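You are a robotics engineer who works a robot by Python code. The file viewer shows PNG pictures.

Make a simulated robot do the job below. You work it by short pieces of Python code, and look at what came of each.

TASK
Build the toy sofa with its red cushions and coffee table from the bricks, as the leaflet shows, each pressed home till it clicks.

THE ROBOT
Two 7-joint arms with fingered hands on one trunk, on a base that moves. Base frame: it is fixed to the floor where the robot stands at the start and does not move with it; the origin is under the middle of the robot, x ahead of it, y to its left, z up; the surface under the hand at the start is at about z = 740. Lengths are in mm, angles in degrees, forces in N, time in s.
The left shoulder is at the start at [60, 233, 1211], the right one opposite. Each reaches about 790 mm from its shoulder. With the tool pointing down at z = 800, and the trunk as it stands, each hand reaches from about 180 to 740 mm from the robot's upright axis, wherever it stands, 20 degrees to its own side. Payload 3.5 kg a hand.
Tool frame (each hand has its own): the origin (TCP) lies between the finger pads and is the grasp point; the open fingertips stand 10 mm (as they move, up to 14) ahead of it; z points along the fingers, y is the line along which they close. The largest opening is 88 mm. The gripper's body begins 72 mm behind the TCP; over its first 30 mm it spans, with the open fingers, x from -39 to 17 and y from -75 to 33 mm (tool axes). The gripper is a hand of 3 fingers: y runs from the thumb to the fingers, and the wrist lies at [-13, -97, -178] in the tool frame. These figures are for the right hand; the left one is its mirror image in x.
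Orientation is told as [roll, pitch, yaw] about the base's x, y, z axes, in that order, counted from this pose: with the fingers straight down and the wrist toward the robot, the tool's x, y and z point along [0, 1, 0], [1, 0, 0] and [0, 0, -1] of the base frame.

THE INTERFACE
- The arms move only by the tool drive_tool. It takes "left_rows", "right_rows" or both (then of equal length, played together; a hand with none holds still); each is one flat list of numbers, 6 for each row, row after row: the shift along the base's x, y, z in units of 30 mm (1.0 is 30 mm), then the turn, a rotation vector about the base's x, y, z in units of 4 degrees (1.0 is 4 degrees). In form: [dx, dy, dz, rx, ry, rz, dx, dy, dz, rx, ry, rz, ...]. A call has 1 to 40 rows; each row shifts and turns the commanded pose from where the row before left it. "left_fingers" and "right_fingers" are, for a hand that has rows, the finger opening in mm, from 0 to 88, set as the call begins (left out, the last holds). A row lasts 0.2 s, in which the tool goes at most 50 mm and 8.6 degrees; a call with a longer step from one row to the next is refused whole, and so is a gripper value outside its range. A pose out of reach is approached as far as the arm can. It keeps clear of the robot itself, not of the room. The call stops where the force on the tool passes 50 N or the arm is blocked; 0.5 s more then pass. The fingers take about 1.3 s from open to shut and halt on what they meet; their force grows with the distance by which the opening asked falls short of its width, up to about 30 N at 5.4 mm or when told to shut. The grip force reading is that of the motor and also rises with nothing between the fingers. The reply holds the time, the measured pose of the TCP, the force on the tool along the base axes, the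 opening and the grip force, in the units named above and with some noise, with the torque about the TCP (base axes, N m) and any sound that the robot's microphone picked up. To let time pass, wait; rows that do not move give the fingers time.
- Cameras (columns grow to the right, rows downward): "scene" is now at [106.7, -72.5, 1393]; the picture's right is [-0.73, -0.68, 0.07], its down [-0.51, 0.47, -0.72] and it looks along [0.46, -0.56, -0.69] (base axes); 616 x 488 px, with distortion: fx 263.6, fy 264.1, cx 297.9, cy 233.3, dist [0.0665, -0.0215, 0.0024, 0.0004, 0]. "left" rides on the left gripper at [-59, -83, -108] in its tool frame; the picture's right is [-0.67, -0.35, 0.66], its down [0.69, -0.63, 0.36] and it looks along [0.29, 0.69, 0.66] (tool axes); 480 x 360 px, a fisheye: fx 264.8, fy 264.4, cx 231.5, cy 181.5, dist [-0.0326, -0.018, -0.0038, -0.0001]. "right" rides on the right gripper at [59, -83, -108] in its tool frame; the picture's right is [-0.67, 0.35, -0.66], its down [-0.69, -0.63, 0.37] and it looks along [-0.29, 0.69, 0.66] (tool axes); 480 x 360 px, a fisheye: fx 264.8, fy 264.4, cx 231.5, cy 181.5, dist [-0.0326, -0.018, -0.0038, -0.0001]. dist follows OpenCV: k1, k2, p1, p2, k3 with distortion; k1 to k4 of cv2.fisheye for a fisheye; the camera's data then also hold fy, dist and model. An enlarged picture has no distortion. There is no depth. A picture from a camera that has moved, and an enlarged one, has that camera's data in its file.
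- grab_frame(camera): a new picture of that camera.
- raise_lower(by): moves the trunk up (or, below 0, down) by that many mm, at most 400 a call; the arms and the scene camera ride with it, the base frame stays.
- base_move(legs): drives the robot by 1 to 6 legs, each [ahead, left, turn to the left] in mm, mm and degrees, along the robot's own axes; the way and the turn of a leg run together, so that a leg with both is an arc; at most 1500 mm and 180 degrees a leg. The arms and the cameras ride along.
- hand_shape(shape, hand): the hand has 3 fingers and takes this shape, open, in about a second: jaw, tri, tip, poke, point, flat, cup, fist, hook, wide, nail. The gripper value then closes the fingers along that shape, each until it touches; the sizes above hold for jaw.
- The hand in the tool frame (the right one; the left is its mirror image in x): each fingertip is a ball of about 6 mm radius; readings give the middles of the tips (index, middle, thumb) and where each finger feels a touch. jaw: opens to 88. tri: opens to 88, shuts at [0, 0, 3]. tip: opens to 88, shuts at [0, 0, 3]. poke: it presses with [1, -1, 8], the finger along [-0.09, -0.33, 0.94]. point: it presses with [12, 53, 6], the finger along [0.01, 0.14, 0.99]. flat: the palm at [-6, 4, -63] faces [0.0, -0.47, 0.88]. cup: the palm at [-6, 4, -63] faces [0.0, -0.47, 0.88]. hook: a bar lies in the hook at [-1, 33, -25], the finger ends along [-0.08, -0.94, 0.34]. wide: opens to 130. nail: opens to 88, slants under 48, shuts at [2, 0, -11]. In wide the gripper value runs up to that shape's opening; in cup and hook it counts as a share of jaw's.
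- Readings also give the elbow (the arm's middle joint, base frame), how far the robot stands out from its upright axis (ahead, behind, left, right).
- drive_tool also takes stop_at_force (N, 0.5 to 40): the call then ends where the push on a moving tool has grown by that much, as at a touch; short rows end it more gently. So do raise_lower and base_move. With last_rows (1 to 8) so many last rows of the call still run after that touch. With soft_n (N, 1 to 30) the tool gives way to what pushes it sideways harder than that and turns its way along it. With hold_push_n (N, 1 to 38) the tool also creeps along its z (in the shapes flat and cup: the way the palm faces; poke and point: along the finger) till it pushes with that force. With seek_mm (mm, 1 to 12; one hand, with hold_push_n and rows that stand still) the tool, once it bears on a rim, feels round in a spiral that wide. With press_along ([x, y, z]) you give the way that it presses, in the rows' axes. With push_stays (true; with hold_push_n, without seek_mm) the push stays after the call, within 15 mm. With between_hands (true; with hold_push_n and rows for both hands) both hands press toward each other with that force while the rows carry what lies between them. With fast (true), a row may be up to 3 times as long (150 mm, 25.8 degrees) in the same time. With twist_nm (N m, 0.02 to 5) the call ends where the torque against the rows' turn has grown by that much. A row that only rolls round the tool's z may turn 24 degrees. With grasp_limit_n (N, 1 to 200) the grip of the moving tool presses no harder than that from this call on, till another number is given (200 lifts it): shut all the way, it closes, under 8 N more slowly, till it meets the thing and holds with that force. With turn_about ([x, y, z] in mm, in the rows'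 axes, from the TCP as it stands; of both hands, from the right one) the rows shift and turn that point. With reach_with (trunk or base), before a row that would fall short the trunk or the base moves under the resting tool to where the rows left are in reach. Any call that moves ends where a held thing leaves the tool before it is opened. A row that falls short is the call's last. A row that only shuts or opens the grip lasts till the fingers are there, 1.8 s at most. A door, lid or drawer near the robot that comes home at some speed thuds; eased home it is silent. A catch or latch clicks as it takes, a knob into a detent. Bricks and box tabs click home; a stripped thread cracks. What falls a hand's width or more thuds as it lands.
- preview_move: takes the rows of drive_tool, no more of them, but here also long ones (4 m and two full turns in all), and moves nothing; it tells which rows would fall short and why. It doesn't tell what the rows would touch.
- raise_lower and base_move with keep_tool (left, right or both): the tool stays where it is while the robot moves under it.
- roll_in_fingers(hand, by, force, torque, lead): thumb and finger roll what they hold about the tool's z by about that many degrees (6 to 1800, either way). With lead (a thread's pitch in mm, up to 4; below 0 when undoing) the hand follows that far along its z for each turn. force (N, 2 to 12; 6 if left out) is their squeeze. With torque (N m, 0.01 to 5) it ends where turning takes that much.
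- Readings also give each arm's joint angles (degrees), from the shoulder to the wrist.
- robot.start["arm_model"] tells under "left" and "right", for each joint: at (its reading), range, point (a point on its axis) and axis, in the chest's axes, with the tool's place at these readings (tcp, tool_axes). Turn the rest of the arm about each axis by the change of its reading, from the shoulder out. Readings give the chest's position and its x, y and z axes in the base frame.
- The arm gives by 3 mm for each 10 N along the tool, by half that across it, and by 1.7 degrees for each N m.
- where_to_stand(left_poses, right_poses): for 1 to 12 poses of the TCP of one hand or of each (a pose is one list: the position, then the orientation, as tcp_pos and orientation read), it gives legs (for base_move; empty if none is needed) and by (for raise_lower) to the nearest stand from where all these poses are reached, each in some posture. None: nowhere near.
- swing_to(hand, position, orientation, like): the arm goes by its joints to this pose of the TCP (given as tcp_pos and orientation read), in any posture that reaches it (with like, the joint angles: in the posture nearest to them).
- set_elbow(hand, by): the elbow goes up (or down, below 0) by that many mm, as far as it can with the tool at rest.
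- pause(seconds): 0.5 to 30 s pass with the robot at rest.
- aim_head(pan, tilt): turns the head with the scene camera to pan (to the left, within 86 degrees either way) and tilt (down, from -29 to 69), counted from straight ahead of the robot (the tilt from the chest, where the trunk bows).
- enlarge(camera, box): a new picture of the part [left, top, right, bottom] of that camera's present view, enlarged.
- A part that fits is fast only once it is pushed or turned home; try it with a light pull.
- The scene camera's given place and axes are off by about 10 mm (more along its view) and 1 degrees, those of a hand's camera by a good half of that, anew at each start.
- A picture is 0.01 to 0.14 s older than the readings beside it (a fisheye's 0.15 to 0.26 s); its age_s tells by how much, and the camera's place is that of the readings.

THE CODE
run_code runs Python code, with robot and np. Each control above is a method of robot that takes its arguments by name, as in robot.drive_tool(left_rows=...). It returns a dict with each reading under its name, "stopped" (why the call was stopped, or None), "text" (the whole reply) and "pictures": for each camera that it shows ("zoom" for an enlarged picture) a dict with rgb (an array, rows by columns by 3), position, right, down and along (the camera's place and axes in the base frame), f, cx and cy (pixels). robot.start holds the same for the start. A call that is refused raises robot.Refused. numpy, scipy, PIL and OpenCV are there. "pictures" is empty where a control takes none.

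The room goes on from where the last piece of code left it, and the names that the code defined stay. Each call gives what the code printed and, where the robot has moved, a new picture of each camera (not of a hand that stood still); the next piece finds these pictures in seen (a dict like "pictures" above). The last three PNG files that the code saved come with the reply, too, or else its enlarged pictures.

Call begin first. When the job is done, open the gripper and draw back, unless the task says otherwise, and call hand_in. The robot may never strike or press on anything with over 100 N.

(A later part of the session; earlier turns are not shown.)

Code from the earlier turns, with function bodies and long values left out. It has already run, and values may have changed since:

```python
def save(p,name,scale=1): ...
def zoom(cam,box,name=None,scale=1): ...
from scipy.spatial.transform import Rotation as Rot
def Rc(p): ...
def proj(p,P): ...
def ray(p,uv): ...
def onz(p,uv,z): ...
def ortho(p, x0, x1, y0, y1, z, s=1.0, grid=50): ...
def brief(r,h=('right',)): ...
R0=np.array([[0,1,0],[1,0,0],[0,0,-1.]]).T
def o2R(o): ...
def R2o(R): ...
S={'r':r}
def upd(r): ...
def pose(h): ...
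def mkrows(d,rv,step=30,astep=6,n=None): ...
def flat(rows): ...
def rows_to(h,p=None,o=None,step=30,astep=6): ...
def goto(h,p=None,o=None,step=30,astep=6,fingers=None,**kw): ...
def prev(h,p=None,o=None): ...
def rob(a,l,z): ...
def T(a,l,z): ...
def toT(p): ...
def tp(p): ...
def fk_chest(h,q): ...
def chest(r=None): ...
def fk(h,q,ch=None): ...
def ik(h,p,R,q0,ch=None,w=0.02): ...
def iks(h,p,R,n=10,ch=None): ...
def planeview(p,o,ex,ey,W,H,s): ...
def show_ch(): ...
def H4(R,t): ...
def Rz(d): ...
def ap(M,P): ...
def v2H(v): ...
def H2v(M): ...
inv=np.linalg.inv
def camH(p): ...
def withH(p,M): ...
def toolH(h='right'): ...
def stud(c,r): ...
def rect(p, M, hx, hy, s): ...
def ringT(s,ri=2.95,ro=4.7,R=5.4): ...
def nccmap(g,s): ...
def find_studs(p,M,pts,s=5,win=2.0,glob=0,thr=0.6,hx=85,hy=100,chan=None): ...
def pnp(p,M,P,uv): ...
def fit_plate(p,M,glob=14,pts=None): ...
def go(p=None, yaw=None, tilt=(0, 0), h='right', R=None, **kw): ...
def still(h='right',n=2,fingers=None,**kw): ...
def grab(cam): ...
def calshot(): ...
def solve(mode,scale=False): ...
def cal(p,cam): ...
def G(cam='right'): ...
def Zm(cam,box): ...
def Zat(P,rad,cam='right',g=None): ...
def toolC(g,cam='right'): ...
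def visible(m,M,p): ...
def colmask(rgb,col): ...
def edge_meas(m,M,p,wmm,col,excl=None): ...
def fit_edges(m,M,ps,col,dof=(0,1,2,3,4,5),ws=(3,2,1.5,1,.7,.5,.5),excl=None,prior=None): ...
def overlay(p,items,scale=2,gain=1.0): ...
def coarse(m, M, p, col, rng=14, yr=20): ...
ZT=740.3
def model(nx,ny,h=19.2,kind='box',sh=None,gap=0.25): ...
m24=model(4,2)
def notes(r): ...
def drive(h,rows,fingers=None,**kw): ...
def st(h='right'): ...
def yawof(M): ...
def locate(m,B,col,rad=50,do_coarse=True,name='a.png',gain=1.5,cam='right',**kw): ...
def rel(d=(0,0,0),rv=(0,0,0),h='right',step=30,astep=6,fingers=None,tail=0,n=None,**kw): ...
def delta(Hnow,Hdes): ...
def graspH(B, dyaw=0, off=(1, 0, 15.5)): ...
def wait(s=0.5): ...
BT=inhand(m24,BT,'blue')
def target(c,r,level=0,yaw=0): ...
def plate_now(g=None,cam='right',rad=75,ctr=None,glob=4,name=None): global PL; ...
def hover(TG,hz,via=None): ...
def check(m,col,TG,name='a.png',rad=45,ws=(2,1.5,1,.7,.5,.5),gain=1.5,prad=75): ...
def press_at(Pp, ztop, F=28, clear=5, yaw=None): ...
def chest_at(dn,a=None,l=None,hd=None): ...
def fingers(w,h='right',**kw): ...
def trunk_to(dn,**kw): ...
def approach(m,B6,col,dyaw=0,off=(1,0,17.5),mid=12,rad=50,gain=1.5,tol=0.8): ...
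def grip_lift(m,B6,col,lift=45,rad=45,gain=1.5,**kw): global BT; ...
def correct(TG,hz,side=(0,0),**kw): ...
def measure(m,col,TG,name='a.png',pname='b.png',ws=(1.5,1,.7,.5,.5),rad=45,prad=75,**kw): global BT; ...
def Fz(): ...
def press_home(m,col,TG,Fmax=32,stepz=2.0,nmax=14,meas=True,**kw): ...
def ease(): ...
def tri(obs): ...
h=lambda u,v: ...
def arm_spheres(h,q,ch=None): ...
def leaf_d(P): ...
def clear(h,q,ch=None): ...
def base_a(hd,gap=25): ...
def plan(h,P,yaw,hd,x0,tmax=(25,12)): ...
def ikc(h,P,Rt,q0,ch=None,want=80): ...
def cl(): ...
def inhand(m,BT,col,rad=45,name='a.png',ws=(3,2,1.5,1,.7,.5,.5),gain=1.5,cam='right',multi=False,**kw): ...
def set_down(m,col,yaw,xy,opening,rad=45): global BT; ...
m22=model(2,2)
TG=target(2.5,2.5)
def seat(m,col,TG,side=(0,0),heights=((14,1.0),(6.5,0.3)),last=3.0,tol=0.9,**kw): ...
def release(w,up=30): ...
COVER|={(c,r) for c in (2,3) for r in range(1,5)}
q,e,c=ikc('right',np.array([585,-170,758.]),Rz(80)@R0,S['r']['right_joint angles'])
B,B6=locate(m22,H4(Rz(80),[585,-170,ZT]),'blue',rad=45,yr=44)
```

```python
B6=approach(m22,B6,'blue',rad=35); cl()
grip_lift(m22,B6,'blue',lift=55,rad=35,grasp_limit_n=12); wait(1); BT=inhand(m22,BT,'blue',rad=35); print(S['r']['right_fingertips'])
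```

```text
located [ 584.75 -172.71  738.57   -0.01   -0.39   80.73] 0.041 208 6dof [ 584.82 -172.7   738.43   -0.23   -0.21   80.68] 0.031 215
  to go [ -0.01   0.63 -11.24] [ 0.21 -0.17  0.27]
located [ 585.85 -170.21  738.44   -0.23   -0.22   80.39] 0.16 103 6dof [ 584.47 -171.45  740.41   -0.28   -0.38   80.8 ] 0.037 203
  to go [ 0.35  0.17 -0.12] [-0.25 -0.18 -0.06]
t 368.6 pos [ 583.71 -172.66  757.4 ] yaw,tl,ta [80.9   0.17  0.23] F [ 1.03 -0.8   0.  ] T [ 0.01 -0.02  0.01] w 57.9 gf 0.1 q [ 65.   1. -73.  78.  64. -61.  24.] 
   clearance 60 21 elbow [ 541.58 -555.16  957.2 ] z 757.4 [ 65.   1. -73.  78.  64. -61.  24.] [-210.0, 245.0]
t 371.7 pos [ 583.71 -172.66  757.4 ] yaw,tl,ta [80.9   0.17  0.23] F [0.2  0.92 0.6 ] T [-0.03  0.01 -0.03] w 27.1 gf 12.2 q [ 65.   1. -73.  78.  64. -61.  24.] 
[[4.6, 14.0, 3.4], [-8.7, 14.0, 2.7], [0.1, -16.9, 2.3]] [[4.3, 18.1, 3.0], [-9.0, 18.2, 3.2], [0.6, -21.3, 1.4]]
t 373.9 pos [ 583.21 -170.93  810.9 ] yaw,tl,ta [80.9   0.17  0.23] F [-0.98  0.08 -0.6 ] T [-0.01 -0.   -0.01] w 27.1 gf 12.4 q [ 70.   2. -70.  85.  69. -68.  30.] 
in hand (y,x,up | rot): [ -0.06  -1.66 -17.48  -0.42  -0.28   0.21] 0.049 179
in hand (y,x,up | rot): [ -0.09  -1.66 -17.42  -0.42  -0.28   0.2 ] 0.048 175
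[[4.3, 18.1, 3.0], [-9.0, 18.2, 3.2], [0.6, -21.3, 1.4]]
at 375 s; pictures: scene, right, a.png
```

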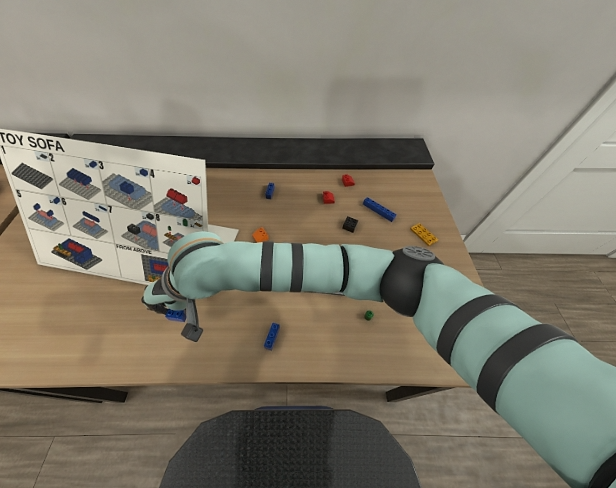

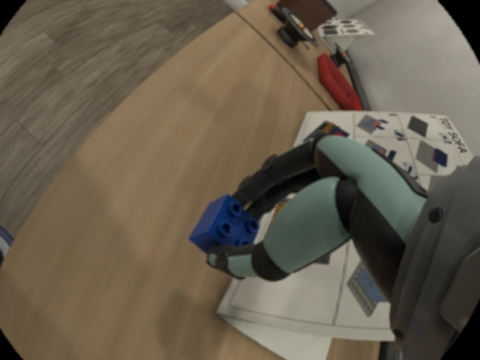

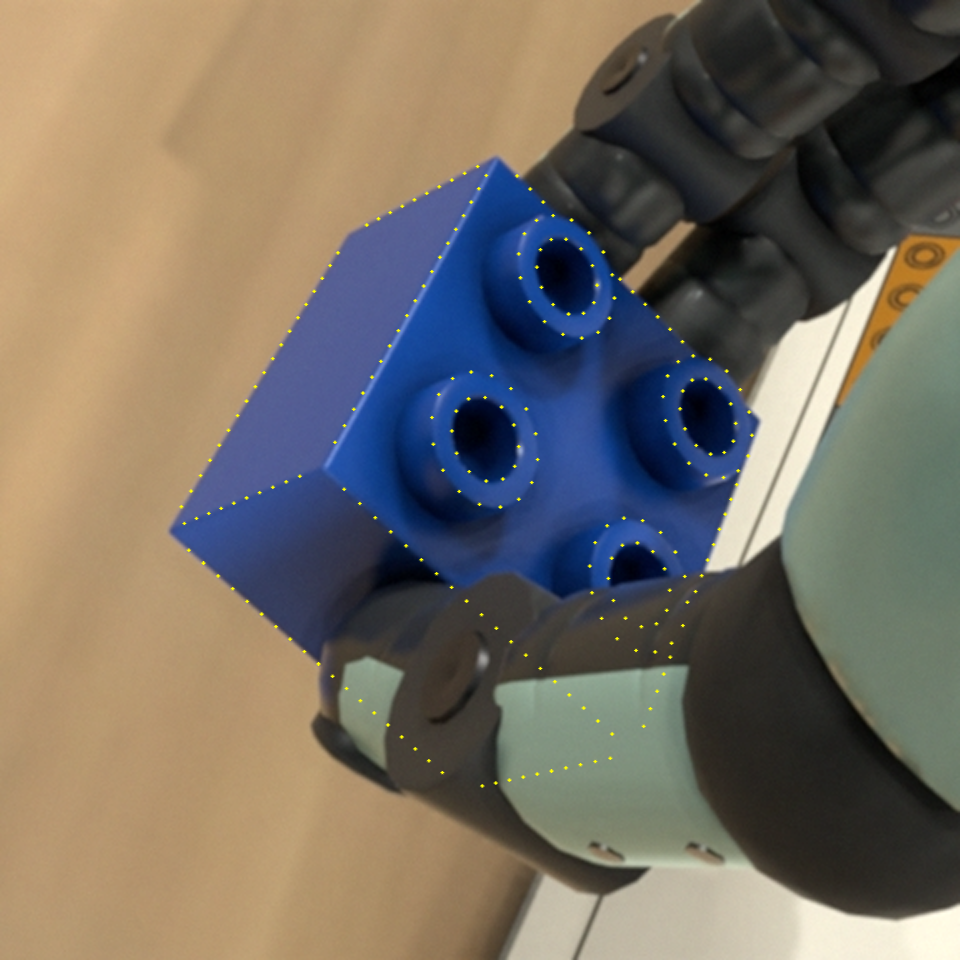

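```python
go((590,-350,830),83); cl()
TG=target(6.5,5.5,yaw=90)
hover(TG,45); measure(m22,'blue',TG,rad=35)
correct(TG,27,side=(-1.3,0)); wait(); measure(m22,'blue',TG,rad=35); st()
```

```text
clearance 123 21 elbow [ 554.58 -732.07  990.3 ] z 831.5 [ 62.  35. -66. 117.  78. -70.  25.] [-210.0, 245.0]
t 378.6 pos [ 674.1  -470.15  810.9 ] yaw,tl,ta [84.8   0.26 -0.68] F [-0.15 -0.48  0.5 ] T [-0.   -0.02  0.03] w 27.1 gf 11.7 q [ 58.  50. -60. 106. 100. -63. -11.] 
in hand (y,x,up | rot): [ -0.39  -1.65 -17.27  -0.32   0.09   0.21] 0.064 157
plate [ 709.04 -437.53  750.48   -0.34    0.17   -5.28] 0.24 32
ERR (plate axes) [ 0.71 -4.16 46.75 -0.26 -0.28  0.32]
  corr [ -1.61   4.14 -19.76] [ 0.29  0.26 -0.32]
in hand (y,x,up | rot): [ -0.02  -1.71 -17.66  -0.1   -0.07   0.39] 0.055 170
plate [ 708.33 -437.82  750.84   -0.44    0.25   -5.38] 0.25 26
ERR (plate axes) [-0.92  0.38 25.54  0.13  0.2   0.23]
t 380.1 pos [ 672.25 -465.82  790.2 ] yaw,tl,ta [84.7   0.43 -0.26] F [ 0.22 -0.03  0.4 ] T [-0.03  0.01 -0.01] w 27.1 gf 11.7 q [ 56.  49. -60. 104.  97. -61. -12.]
at 380 s; pictures: scene, right, a.png, b.png
```

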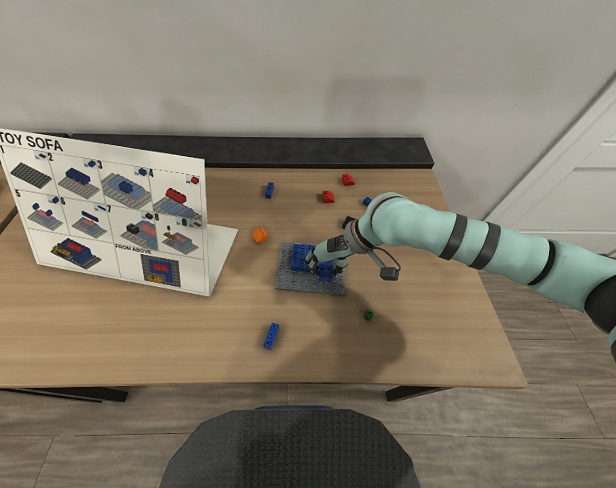

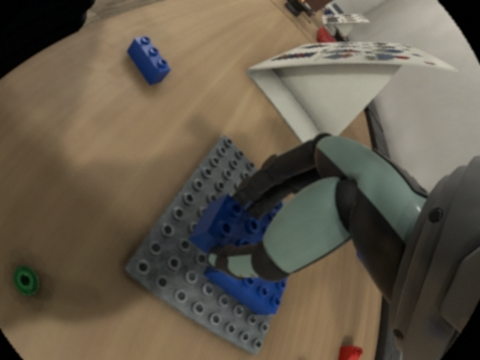

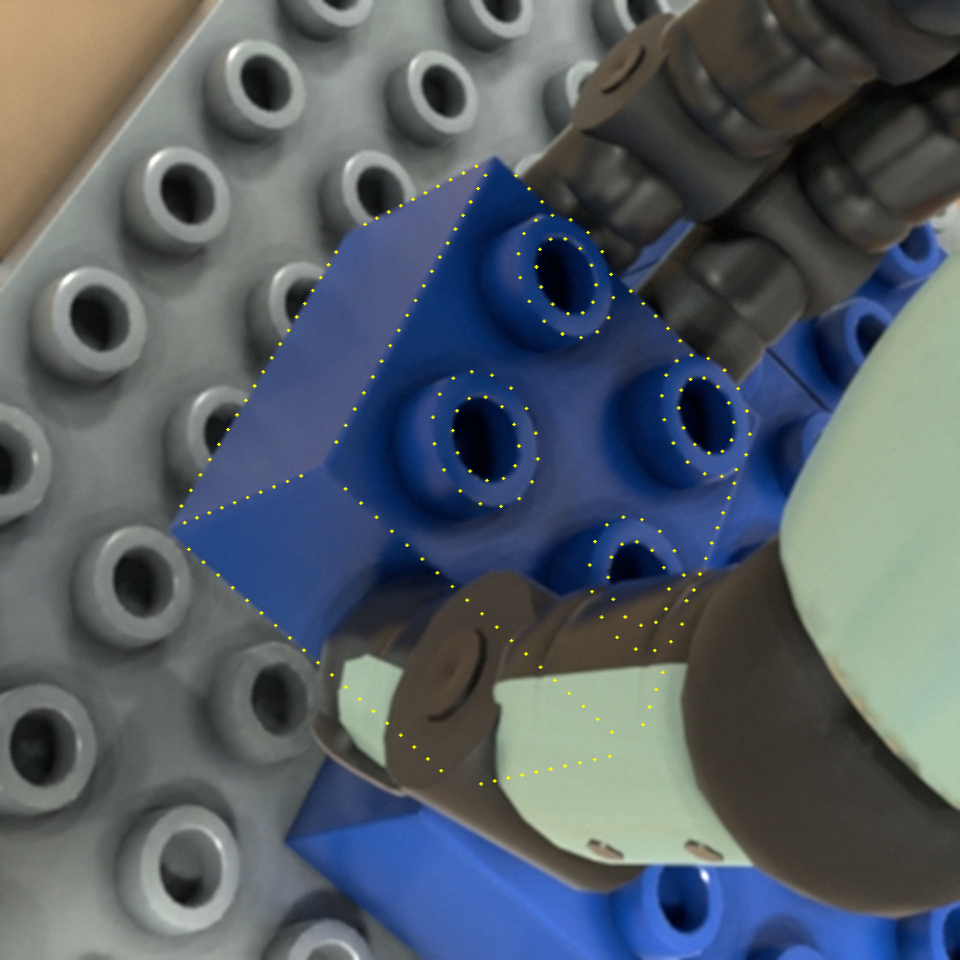

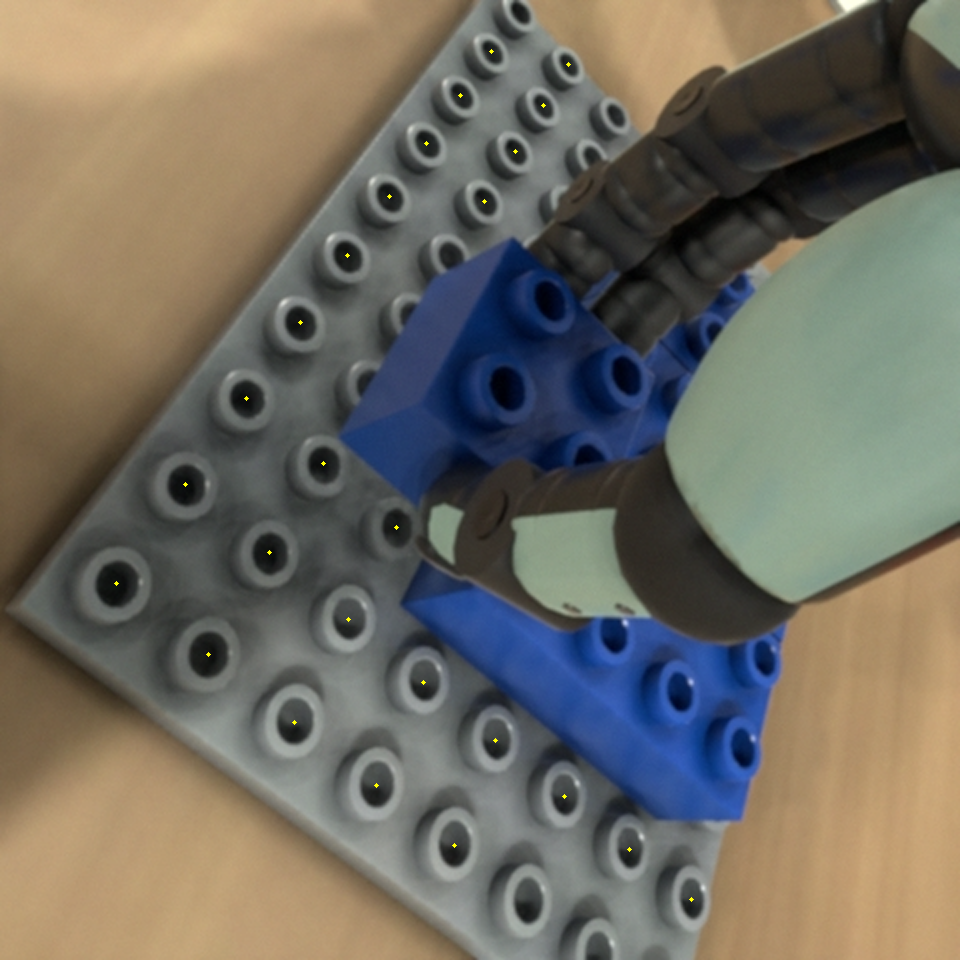

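```python
if seat(m22,'blue',TG,side=(-1.1,0),rad=35): print(press_home(m22,'blue',TG,Fmax=20,stepz=1.5,rad=35))
```

```text
corr [ -0.32  -0.39 -11.54] [-0.15 -0.19 -0.23]
in hand (y,x,up | rot): [ -0.36  -1.62 -17.2   -0.13  -0.07   0.28] 0.064 154
plate [ 709.4  -437.77  750.83   -0.35    0.15   -5.37] 0.17 22
ERR (plate axes) [-1.32 -0.34 14.12  0.14  0.21  0.14]
t 381.5 pos [ 672.29 -465.91  777.7 ] yaw,tl,ta [84.7   0.43 -0.26] F [-0.35  0.09  0.7 ] T [-0.03 -0.01  0.  ] w 27.1 gf 11.6 q [ 55.  48. -61. 102.  96. -60. -14.] 
  corr [ 0.94  0.25 -7.63] [-0.16 -0.2  -0.14]
in hand (y,x,up | rot): [ -0.32  -1.59 -17.29  -0.16  -0.03   0.31] 0.079 142
plate [ 709.71 -438.43  750.65   -0.38    0.1    -5.31] 0.18 23
ERR (plate axes) [ 0.2   0.73  5.78  0.08 -0.24 -0.34]
t 382.8 pos [ 674.35 -464.54  769.9 ] yaw,tl,ta [84.1   0.03 -0.3 ] F [ 0.84  0.62 -0.1 ] T [ 0.03 -0.02  0.02] w 27.1 gf 11.9 q [ 54.  47. -61. 101.  95. -60. -14.] 
  corr [-0.52 -0.66  0.73] [-0.06  0.25  0.34]
in hand (y,x,up | rot): [ -0.25  -1.61 -17.37  -0.04  -0.03   0.35] 0.078 140
plate [ 709.34 -437.32  751.23   -0.32    0.12   -5.28] 0.22 24
ERR (plate axes) [ 0.16  0.18  6.27  0.04 -0.06  0.18]
t 384.0 pos [ 673.35 -465.32  770.4 ] yaw,tl,ta [84.5   0.12 -0.19] F [ 0.89 -0.43  0.9 ] T [-0.02  0.   -0.02] w 27.1 gf 12.3 q [ 54.  47. -61. 101.  95. -60. -14.] 
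  corr [-0.27 -0.16 -3.26] [-0.03  0.06 -0.18]
in hand (y,x,up | rot): [ -0.23  -1.64 -17.39  -0.09  -0.04   0.4 ] 0.078 139
plate [ 709.31 -438.74  752.37   -0.29    0.08   -5.26] 0.2 24
ERR (plate axes) [-0.24 -0.29  3.6  -0.37  0.3   0.21]
t 385.2 pos [ 673.35 -465.32  767.7 ] yaw,tl,ta [84.6   0.47 -0.76] F [0.08 0.67 0.6 ] T [0.01 0.   0.01] w 27.1 gf 12.1 q [ 54.  47. -61. 101.  96. -60. -14.] 
t 386.1 pos [ 673.16 -465.07  767.8 ] yaw,tl,ta [84.5   0.65 -0.54] F [-0.49  0.78  1.2 ] T [ 0.01 -0.01 -0.02] w 27.1 gf 12.5 q [ 54.  47. -61. 101.  96. -60. -15.] 
in hand (y,x,up | rot): [ -0.27  -1.7  -17.02  -0.58  -0.43   0.17] 0.08 144
plate [ 708.17 -438.93  750.43   -0.35    0.11   -5.14] 0.26 25
ERR (plate axes) [ 0.29  0.6   2.9   0.04 -0.19 -0.12]
t 387.0 pos [ 673.42 -465.51  766.7 ] yaw,tl,ta [84.5   0.56 -0.55] F [0.44 0.26 4.9 ] T [-0.01 -0.01 -0.02] w 27.2 gf 12.2 q [ 54.  47. -61. 100.  96. -60. -15.] 
in hand (y,x,up | rot): [ -0.57  -1.76 -16.54  -0.75  -0.16   0.23] 0.08 152
plate [ 707.8  -438.55  751.03   -0.39    0.1    -5.11] 0.24 24
ERR (plate axes) [ 0.32  0.57  2.62 -0.25 -0.41 -0.11]
t 387.9 pos [ 673.44 -465.29  766.4 ] yaw,tl,ta [84.5   0.47 -0.76] F [-0.33 -2.66  5.9 ] T [-0.01  0.02  0.02] w 27.1 gf 11.8 q [ 54.  47. -61. 100.  95. -60. -15.] 
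in hand (y,x,up | rot): [ -0.63  -1.74 -16.46  -0.61   0.03   0.21] 0.079 150
plate [ 707.73 -438.5   751.03   -0.37    0.08   -5.1 ] 0.23 25
ERR (plate axes) [ 0.32  0.61  2.42 -0.48 -0.26 -0.15]
t 388.8 pos [ 672.97 -465.14  763.3 ] yaw,tl,ta [84.5   0.47 -0.76] F [-0.9  -0.74  8.6 ] T [-0.03 -0.03 -0.01] w 26.2 gf 11.8 q [ 54.  46. -61. 100.  96. -60. -15.] 
in hand (y,x,up | rot): [ -0.55  -1.7  -16.31   0.88   0.65   0.25] 0.08 140
plate [ 707.91 -439.03  750.48   -0.24    0.03   -5.18] 0.28 25
ERR (plate axes) [ 0.31  0.65  1.91 -1.04  1.25 -0.09]
t 389.7 pos [ 671.57 -464.79  764.3 ] yaw,tl,ta [84.5   0.47 -0.76] F [-2.48 -0.77  8.4 ] T [-0.04  0.02  0.03] w 26.0 gf 12.1 q [ 54.  46. -61. 100.  95. -60. -15.] 
in hand (y,x,up | rot): [ -0.74  -2.04 -16.25   0.03   0.59   0.44] 0.066 151
plate [ 709.7  -439.66  750.71   -0.26    0.19   -5.14] 0.23 22
ERR (plate axes) [ 0.38  0.72 -0.05 -1.01  0.35  0.1 ]
t 390.6 pos [ 671.7  -464.85  763.9 ] yaw,tl,ta [84.5   0.47 -0.76] F [-2.56 -1.76 10.3 ] T [-0.01 -0.03  0.03] w 26.0 gf 11.6 q [ 54.  46. -61. 100.  96. -60. -15.] 
in hand (y,x,up | rot): [ -0.39  -1.83 -16.24   0.16   0.11   0.43] 0.075 145
plate [ 709.61 -439.56  750.69   -0.31    0.15   -5.17] 0.24 22
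ERR (plate axes) [ 0.38  0.87 -0.36 -0.42  0.52  0.09]
   >> heard: click
t 391.5 pos [ 673.08 -464.57  761.8 ] yaw,tl,ta [84.5   0.47 -0.66] F [-0.77 -1.12 12.8 ] T [ 0.04 -0.01  0.  ] w 26.2 gf 12.0 q [ 54.  46. -61. 100.  95. -60. -16.] 
in hand (y,x,up | rot): [ -0.95  -1.89 -15.25  -0.71  -0.81   0.28] 0.072 159
plate [ 708.42 -438.84  750.18   -0.39    0.11   -5.12] 0.27 23
ERR (plate axes) [ 0.2   0.42 -0.3   0.5  -0.37 -0.1 ]
True
at 392 s; pictures: scene, right, a.png, b.png
```

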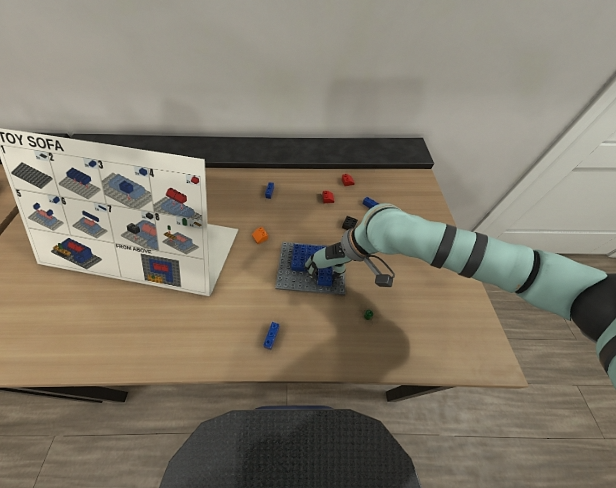

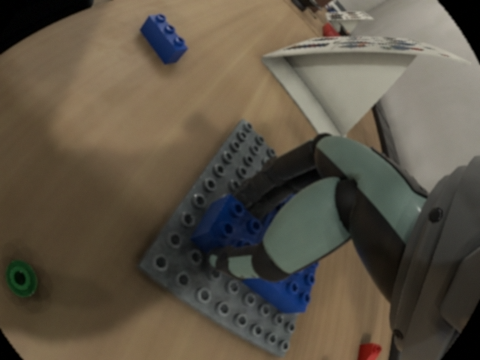

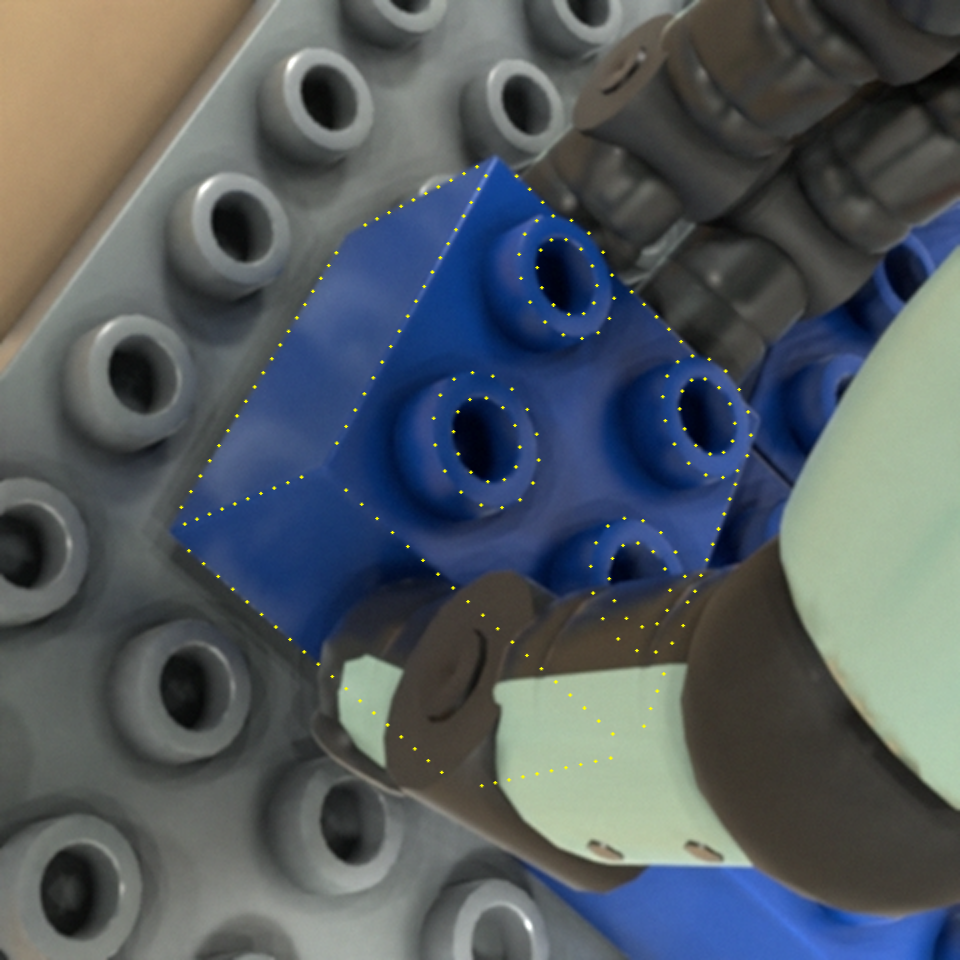

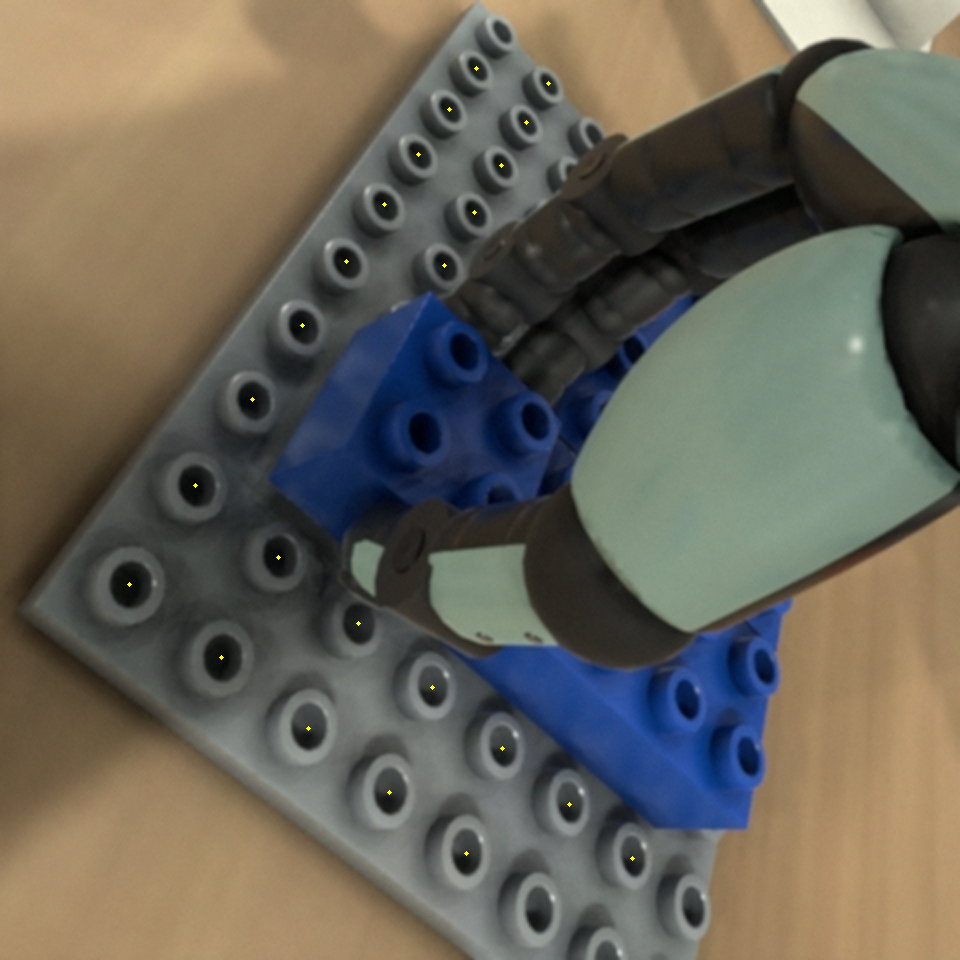

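```python
release(48)
COVER|={(c,r) for c in (6,7) for r in (5,6)}
check(m22,'blue',TG,rad=35,name='c.png')
PL=H4(Rz(-5.15),[709.2,-438.8,750.7])
go((800,-520,850),80,fingers=60); trunk_to(60,keep_tool='right'); cl()
for P,y,t in [((940,-490,760),95,0),((940,-490,760),95,19),((1008,-555,760),100,19)]:
    q,e,c=ikc('right',np.array(P,float),Rz(y)@Rot.from_euler('y',t,degrees=True).as_matrix()@R0,S['r']['right_joint angles']); print(P,y,t,q.round(),round(e,1),round(c))
go((935,-505,810),90); wait(); st()
msl=model(2,2,kind='slope')
B,B6=locate(msl,H4(Rz(95),[940,-490,ZT]),'red',rad=40,yr=24)
```

```text
t 393.5 pos [ 672.66 -465.78  762.2 ] yaw,tl,ta [84.5   0.57 -0.75] F [-0.64  0.3   0.2 ] T [ 0.02 -0.   -0.02] w 25.3 gf 12.0 q [ 53.  46. -60. 100.  95. -61. -15.] 
plate [ 708.8  -439.09  752.2    -0.36    0.15   -4.9 ] 0.28 27
placed brick vs target [ 1.26 -0.73 -1.52 -0.41 -0.73  0.11] 0.071 189 | z,tilt only [ 0.05 -0.06 -0.02 -0.36 -0.27 -0.  ] 0.109 149
   >> the left hand was carried 23.0 mm aside
[-60.0, 395.0] [ 89.86   3.28 961.4 ] 23.38452499506818 [615.0, 259.0, 568.0, 506.0] [588.25 -11.71 903.1 ] [ 798.45 -520.21  850.4 ]
   clearance 246 21 elbow [ 610.79 -829.7   953.7 ] z 850.4 [ 91.  67. -46. 102. 131. -85.  -0.] [-60.0, 395.0]
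(940, -490, 760) 95 0 [  98.   30.  -38.   35.  127. -107.  -41.] 0.0 193
(940, -490, 760) 95 19 [ 105.   27.  -52.   34.  121. -109.  -33.] 0.0 198
(1008, -555, 760) 100 19 [ 110.   25.  -55.   11.  120. -102.  -60.] 106.1 178
t 402.9 pos [ 936.59 -502.9   808.8 ] yaw,tl,ta [90.1  0.1 -0.1] F [-0.07  0.19 -0.1 ] T [ 0.02 -0.   -0.01] w 62.1 gf 0.1 q [ 101.   40.  -48.   46.  136. -103.  -31.] 
located [ 935.58 -495.86  740.3     0.      0.     94.62] 0.086 130 6dof [ 935.77 -495.55  739.84   -0.11   -0.62   94.31] 0.042 139
at 403 s; pictures: scene, right, left, c.png, a.png
```

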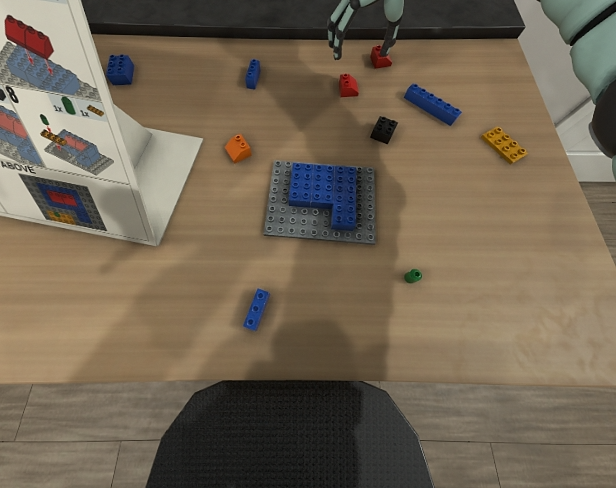

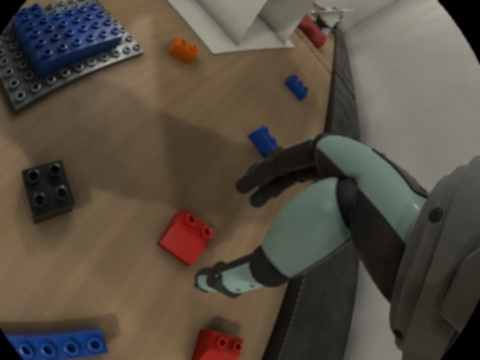

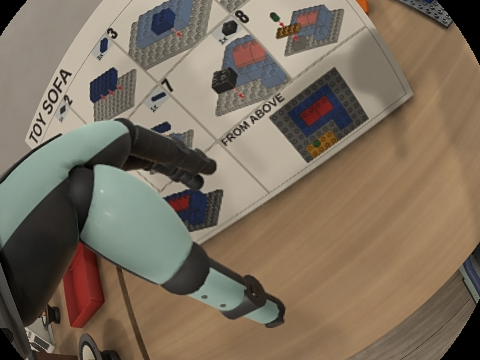

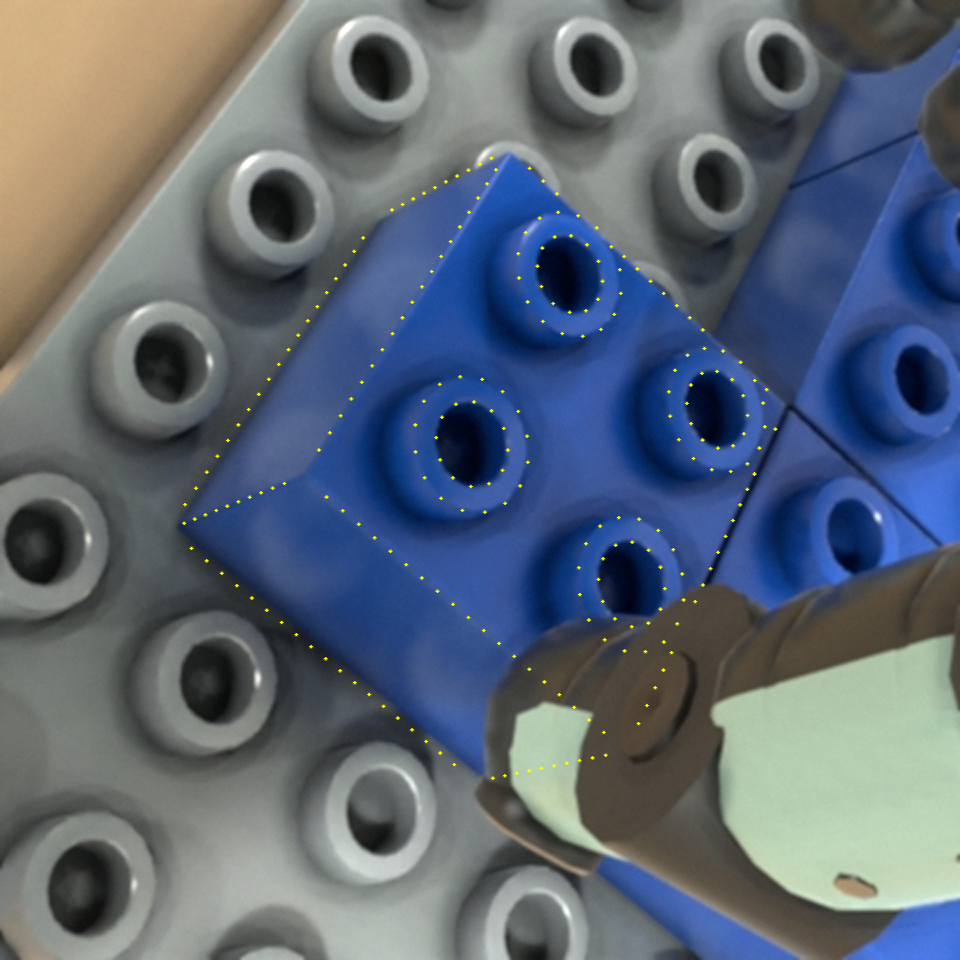

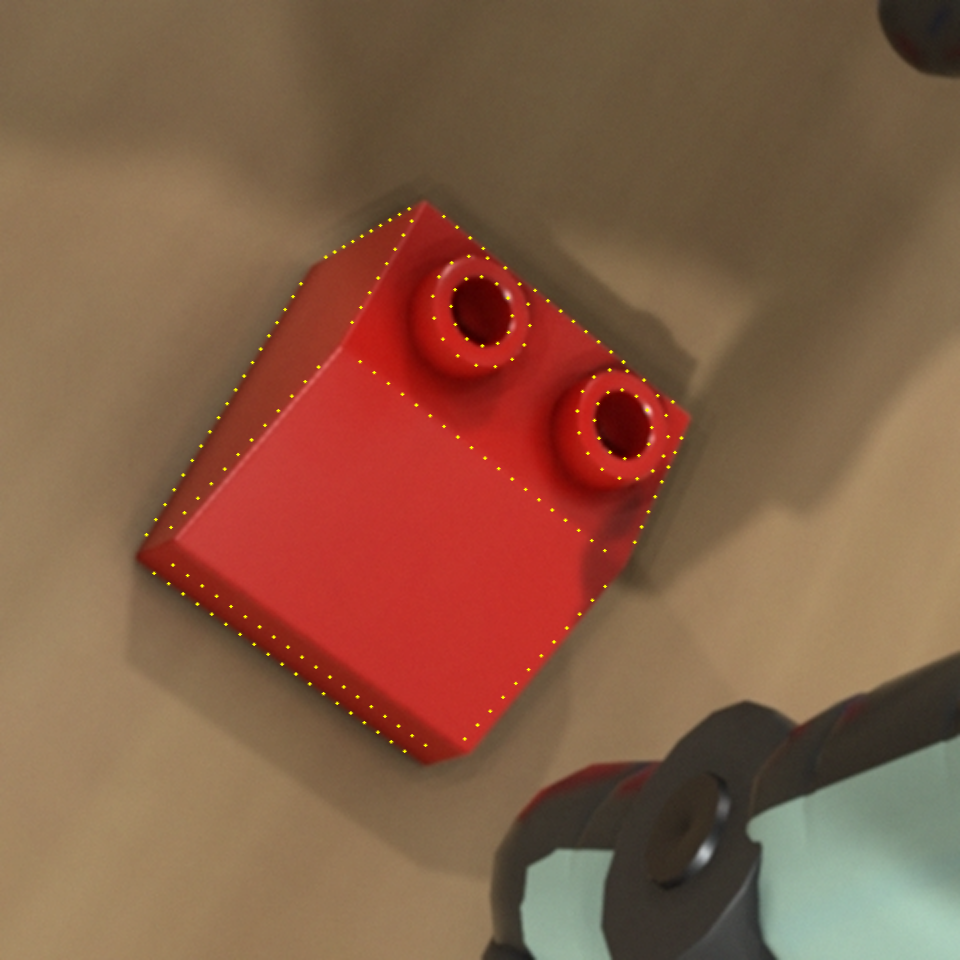

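```python
for LIP in (5,5.5,6,6.5,7):
  for SLX in (0,-0.3):
    mm=model(2,2,kind='slope'); B2,e,n=fit_edges(mm,B6,S['z'],'red',ws=(1.5,1,.7,.5)); print(LIP,SLX,H2v(B2),round(e,3),n)
```

```text
5 0 [ 935.77 -495.58  739.89   -0.1    -0.57   94.42] 0.047 140
5 -0.3 [ 935.76 -495.58  739.9    -0.03   -0.68   94.42] 0.042 137
5.5 0 [ 935.76 -495.59  739.9    -0.12   -0.58   94.39] 0.044 144
5.5 -0.3 [ 935.76 -495.59  739.92   -0.05   -0.68   94.41] 0.043 141
6 0 [ 935.78 -495.57  739.86   -0.15   -0.52   94.45] 0.053 148
6 -0.3 [ 935.78 -495.56  739.87   -0.08   -0.63   94.44] 0.044 144
6.5 0 [ 935.8  -495.55  739.81   -0.26   -0.43   94.43] 0.057 157
6.5 -0.3 [ 935.8  -495.53  739.8    -0.17   -0.56   94.41] 0.047 151
7 0 [ 935.78 -495.57  739.86   -0.18   -0.54   94.34] 0.035 177
7 -0.3 [ 935.79 -495.53  739.81   -0.12   -0.64   94.32] 0.03 175
at 403 s; pictures: none, as the robot has not moved
```

```python
for LIP in (6.8,7.2,7.6,8,8.5):
  for SLX in (0,-0.25):
    mm=model(2,2,kind='slope'); B2,e,n=fit_edges(mm,B6,S['z'],'red',ws=(1.5,1,.7,.5)); print(LIP,SLX,H2v(B2),round(e,3),n)
LIP=7.2; SLX=-0.1; msl=model(2,2,kind='slope')
B,B6=locate(msl,B,'red',rad=30,do_coarse=False)
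```

```text
6.8 0 [ 935.8  -495.55  739.8    -0.28   -0.43   94.37] 0.05 177
6.8 -0.25 [ 935.8  -495.52  739.78   -0.23   -0.51   94.35] 0.046 168
7.2 0 [ 935.75 -495.6   739.93   -0.08   -0.67   94.3 ] 0.034 182
7.2 -0.25 [ 935.75 -495.57  739.89   -0.03   -0.75   94.28] 0.031 180
7.6 0 [ 935.73 -495.58  739.92    0.02   -0.8    94.27] 0.041 169
7.6 -0.25 [ 935.73 -495.56  739.92    0.13   -0.97   94.27] 0.045 168
8 0 [ 935.75 -495.54  739.85   -0.04   -0.78   94.18] 0.045 161
8 -0.25 [ 935.75 -495.52  739.83    0.05   -0.92   94.18] 0.052 161
8.5 0 [ 935.78 -495.5   739.75   -0.14   -0.71   94.12] 0.048 159
8.5 -0.25 [ 935.78 -495.48  739.75   -0.05   -0.85   94.11] 0.048 157
located [ 935.49 -495.87  740.3     0.      0.     94.48] 0.077 171 6dof [ 935.79 -495.42  739.64    0.02   -0.6    94.35] 0.037 182
at 403 s; pictures: a.png
```

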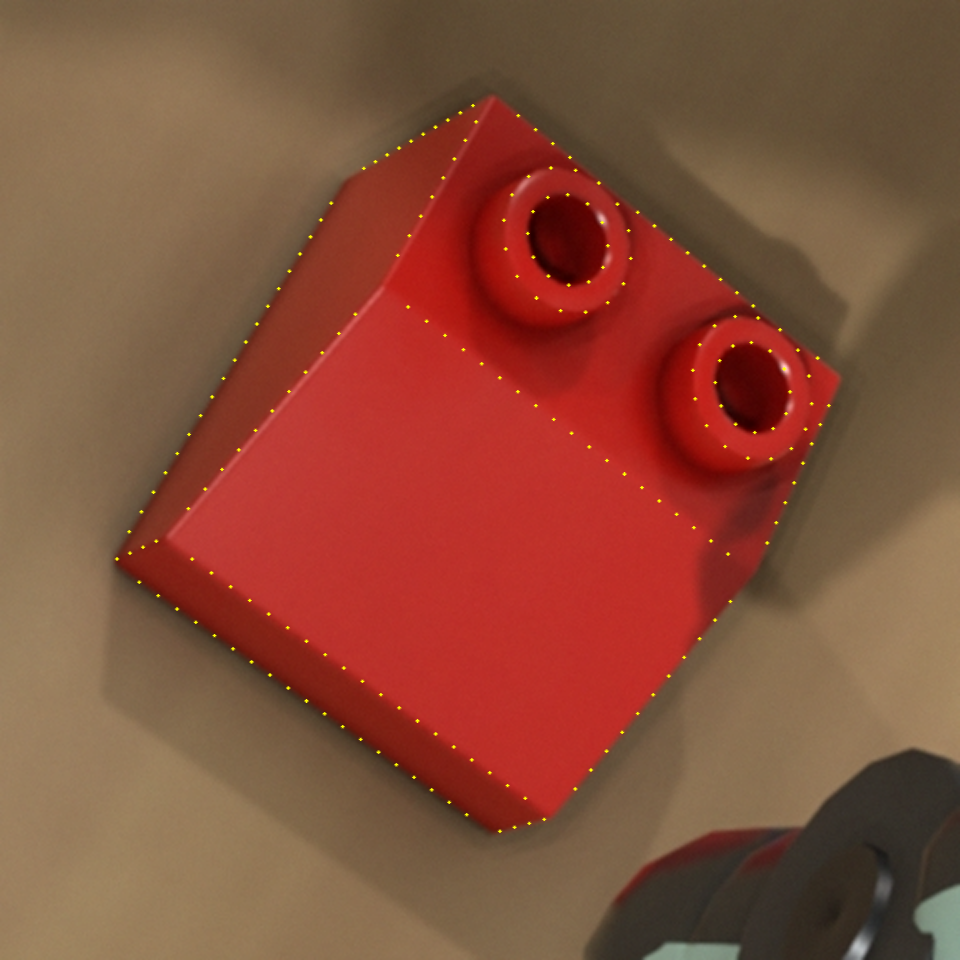

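```python
TILT=[0]
def graspH(B,dyaw=0,off=(1,0,15.5)):
    Ry=Rz(yawof(B)+dyaw); R=Ry@Rot.from_euler('y',TILT[0],degrees=True).as_matrix()@R0
    return H4(R,B[:3,3]+Ry[:,1]*off[0]+Ry[:,0]*off[1]+[0,0,off[2]])
TILT[0]=-4
fingers(46); print(S['r']['right_fingertips'])
B6=approach(msl,B6,'red',off=(1,0,12.5),rad=32,mid=14,tol=0.6)
print(S['r']['right_fingertips'],S['r'].get('right_touch'))
Ht=toolC(S['z']); print('tips in brick frame',ap(inv(B6)@Ht,np.array(S['r']['right_fingertips'])))
```

```text
[[4.9, 30.0, 2.8], [-8.9, 29.1, 3.3], [0.0, -30.0, 2.7]]
located [ 935.08 -494.65  739.64    0.02   -0.6    94.3 ] 0.06 128 6dof [ 934.87 -495.21  740.28   -0.02   -0.67   94.24] 0.051 144
  to go [ -0.49   1.6  -13.7 ] [-0.11  0.1   0.11]
located [ 935.14 -494.85  740.28   -0.02   -0.67   94.33] 0.041 137 6dof [ 935.12 -494.94  740.32   -0.15   -0.5    94.31] 0.037 134
  to go [ 1.28 -1.31 -0.52] [-0.05  0.07  0.17]
located [ 935.4  -497.07  740.32   -0.15   -0.5    93.75] 0.095 81 6dof [ 935.92 -495.4   738.12    0.73    0.45   94.59] 0.064 132
  to go [ 0.32 -0.37 -0.08] [ 0.15 -0.07 -0.07]
t 411.2 pos [ 933.72 -494.8   751.6 ] yaw,tl,ta [94.79  0.23  3.89] F [ 0.31 -1.16  1.7 ] T [-0.02  0.02  0.04] w 45.4 gf 0.1 q [  96.   35.  -45.   42.  134. -101.  -42.] 
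[[4.9, 30.0, 2.8], [-8.9, 29.1, 3.3], [0.0, -30.0, 2.7]] [None, None, [2.8, -33.2, 9.8]]
tips in brick frame [[ 30.55   6.37  11.62]
 [ 29.7   -7.43  11.22]
 [-29.33   1.36   7.96]]
at 411 s; pictures: scene, right, a.png
```

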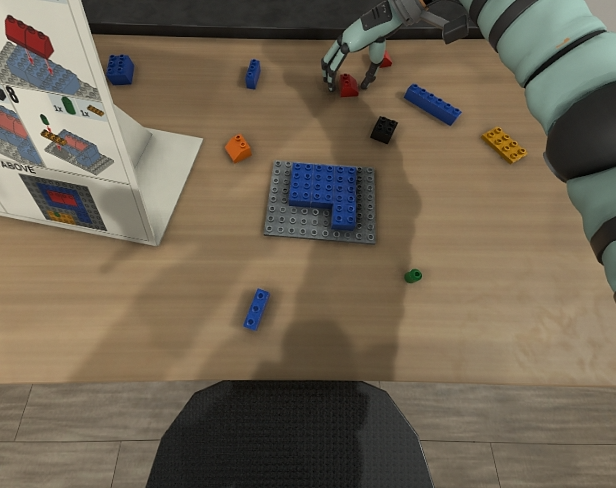

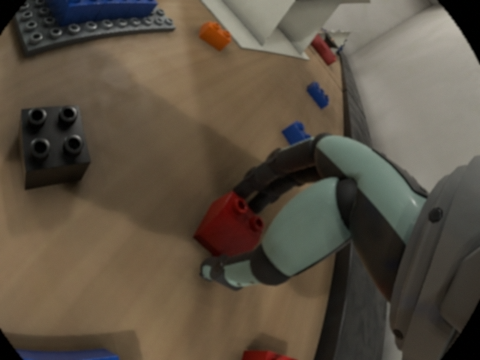

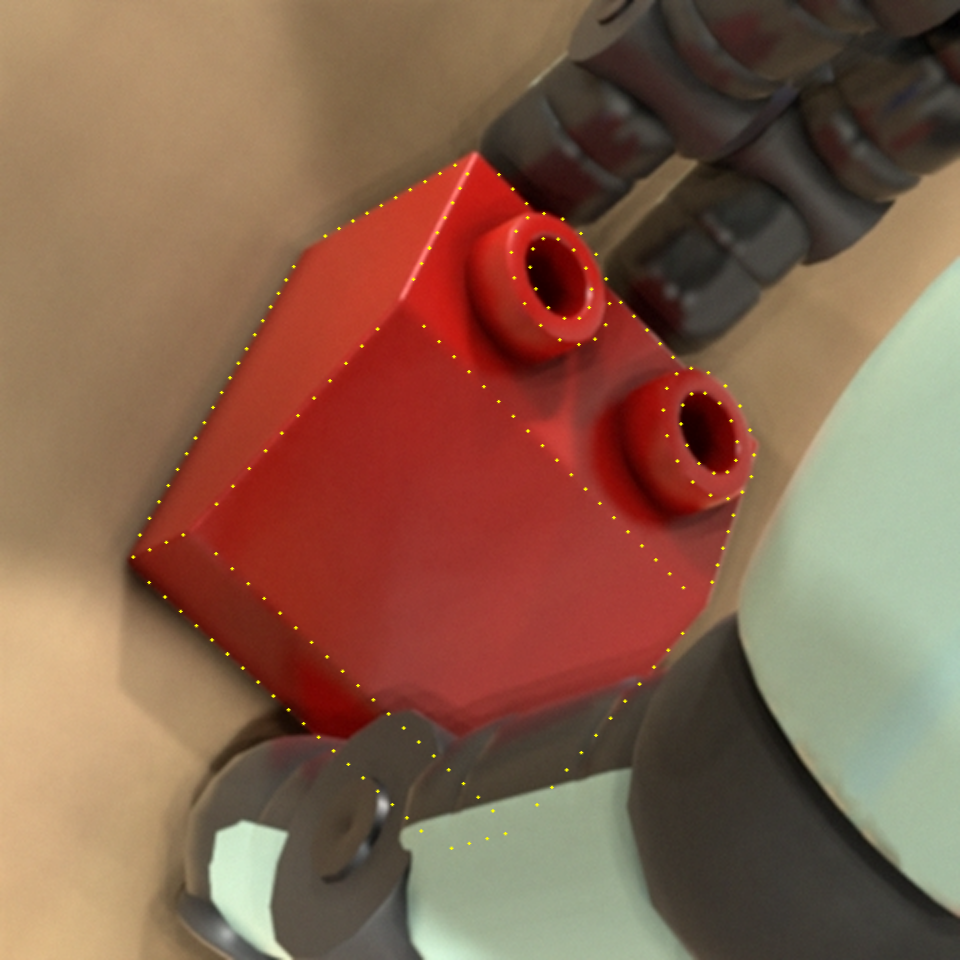

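```python
rel([0,0,0.6],tail=2); st()
grip_lift(msl,B6,'red',lift=6,rad=32,grasp_limit_n=10); print(S['r']['right_fingertips'],S['r'].get('right_touch'))
print('tips in brick frame',ap(inv(BT),np.array(S['r']['right_fingertips'])))
```

```text
t 411.9 pos [ 934.77 -494.75  751.5 ] yaw,tl,ta [94.79  0.34  4.09] F [ 0.09  0.35 -0.7 ] T [-0.01 -0.   -0.02] w 45.4 gf 0.1 q [  96.   35.  -45.   41.  135. -101.  -42.] 
t 414.2 pos [ 935.12 -494.83  752.5 ] yaw,tl,ta [94.69  0.32  3.89] F [0.56 0.52 1.6 ] T [-0.05 -0.01  0.  ] w 26.4 gf 10.3 q [  96.   35.  -45.   41.  135. -101.  -42.] 
[[5.0, 13.6, 2.5], [-10.7, 14.3, 2.9], [-0.2, -16.5, 5.2]] [[5.4, 18.7, 2.8], [-9.6, 18.2, 3.4], [-0.1, -21.0, 2.5]]
t 415.5 pos [ 934.83 -494.62  758.1 ] yaw,tl,ta [94.79  0.33  3.99] F [1.14 0.08 2.5 ] T [ 0.   -0.01  0.  ] w 23.0 gf 10.0 q [  96.   35.  -45.   41.  135. -102.  -42.] 
in hand (y,x,up | rot): [ -2.45  -0.13 -14.7    0.6   -1.99  -3.43] 0.08 95
[[6.2, 15.2, 3.0], [-9.3, 14.5, 2.3], [-0.7, -17.5, 1.8]] [[6.0, 11.8, 2.7], [-9.6, 11.5, 2.8], [0.2, -13.2, 4.8]]
tips in brick frame [[ 17.63   7.52  11.01]
 [ 17.89  -7.98  11.9 ]
 [-14.54  -1.31  13.42]]
at 415 s; pictures: scene, right, a.png
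```

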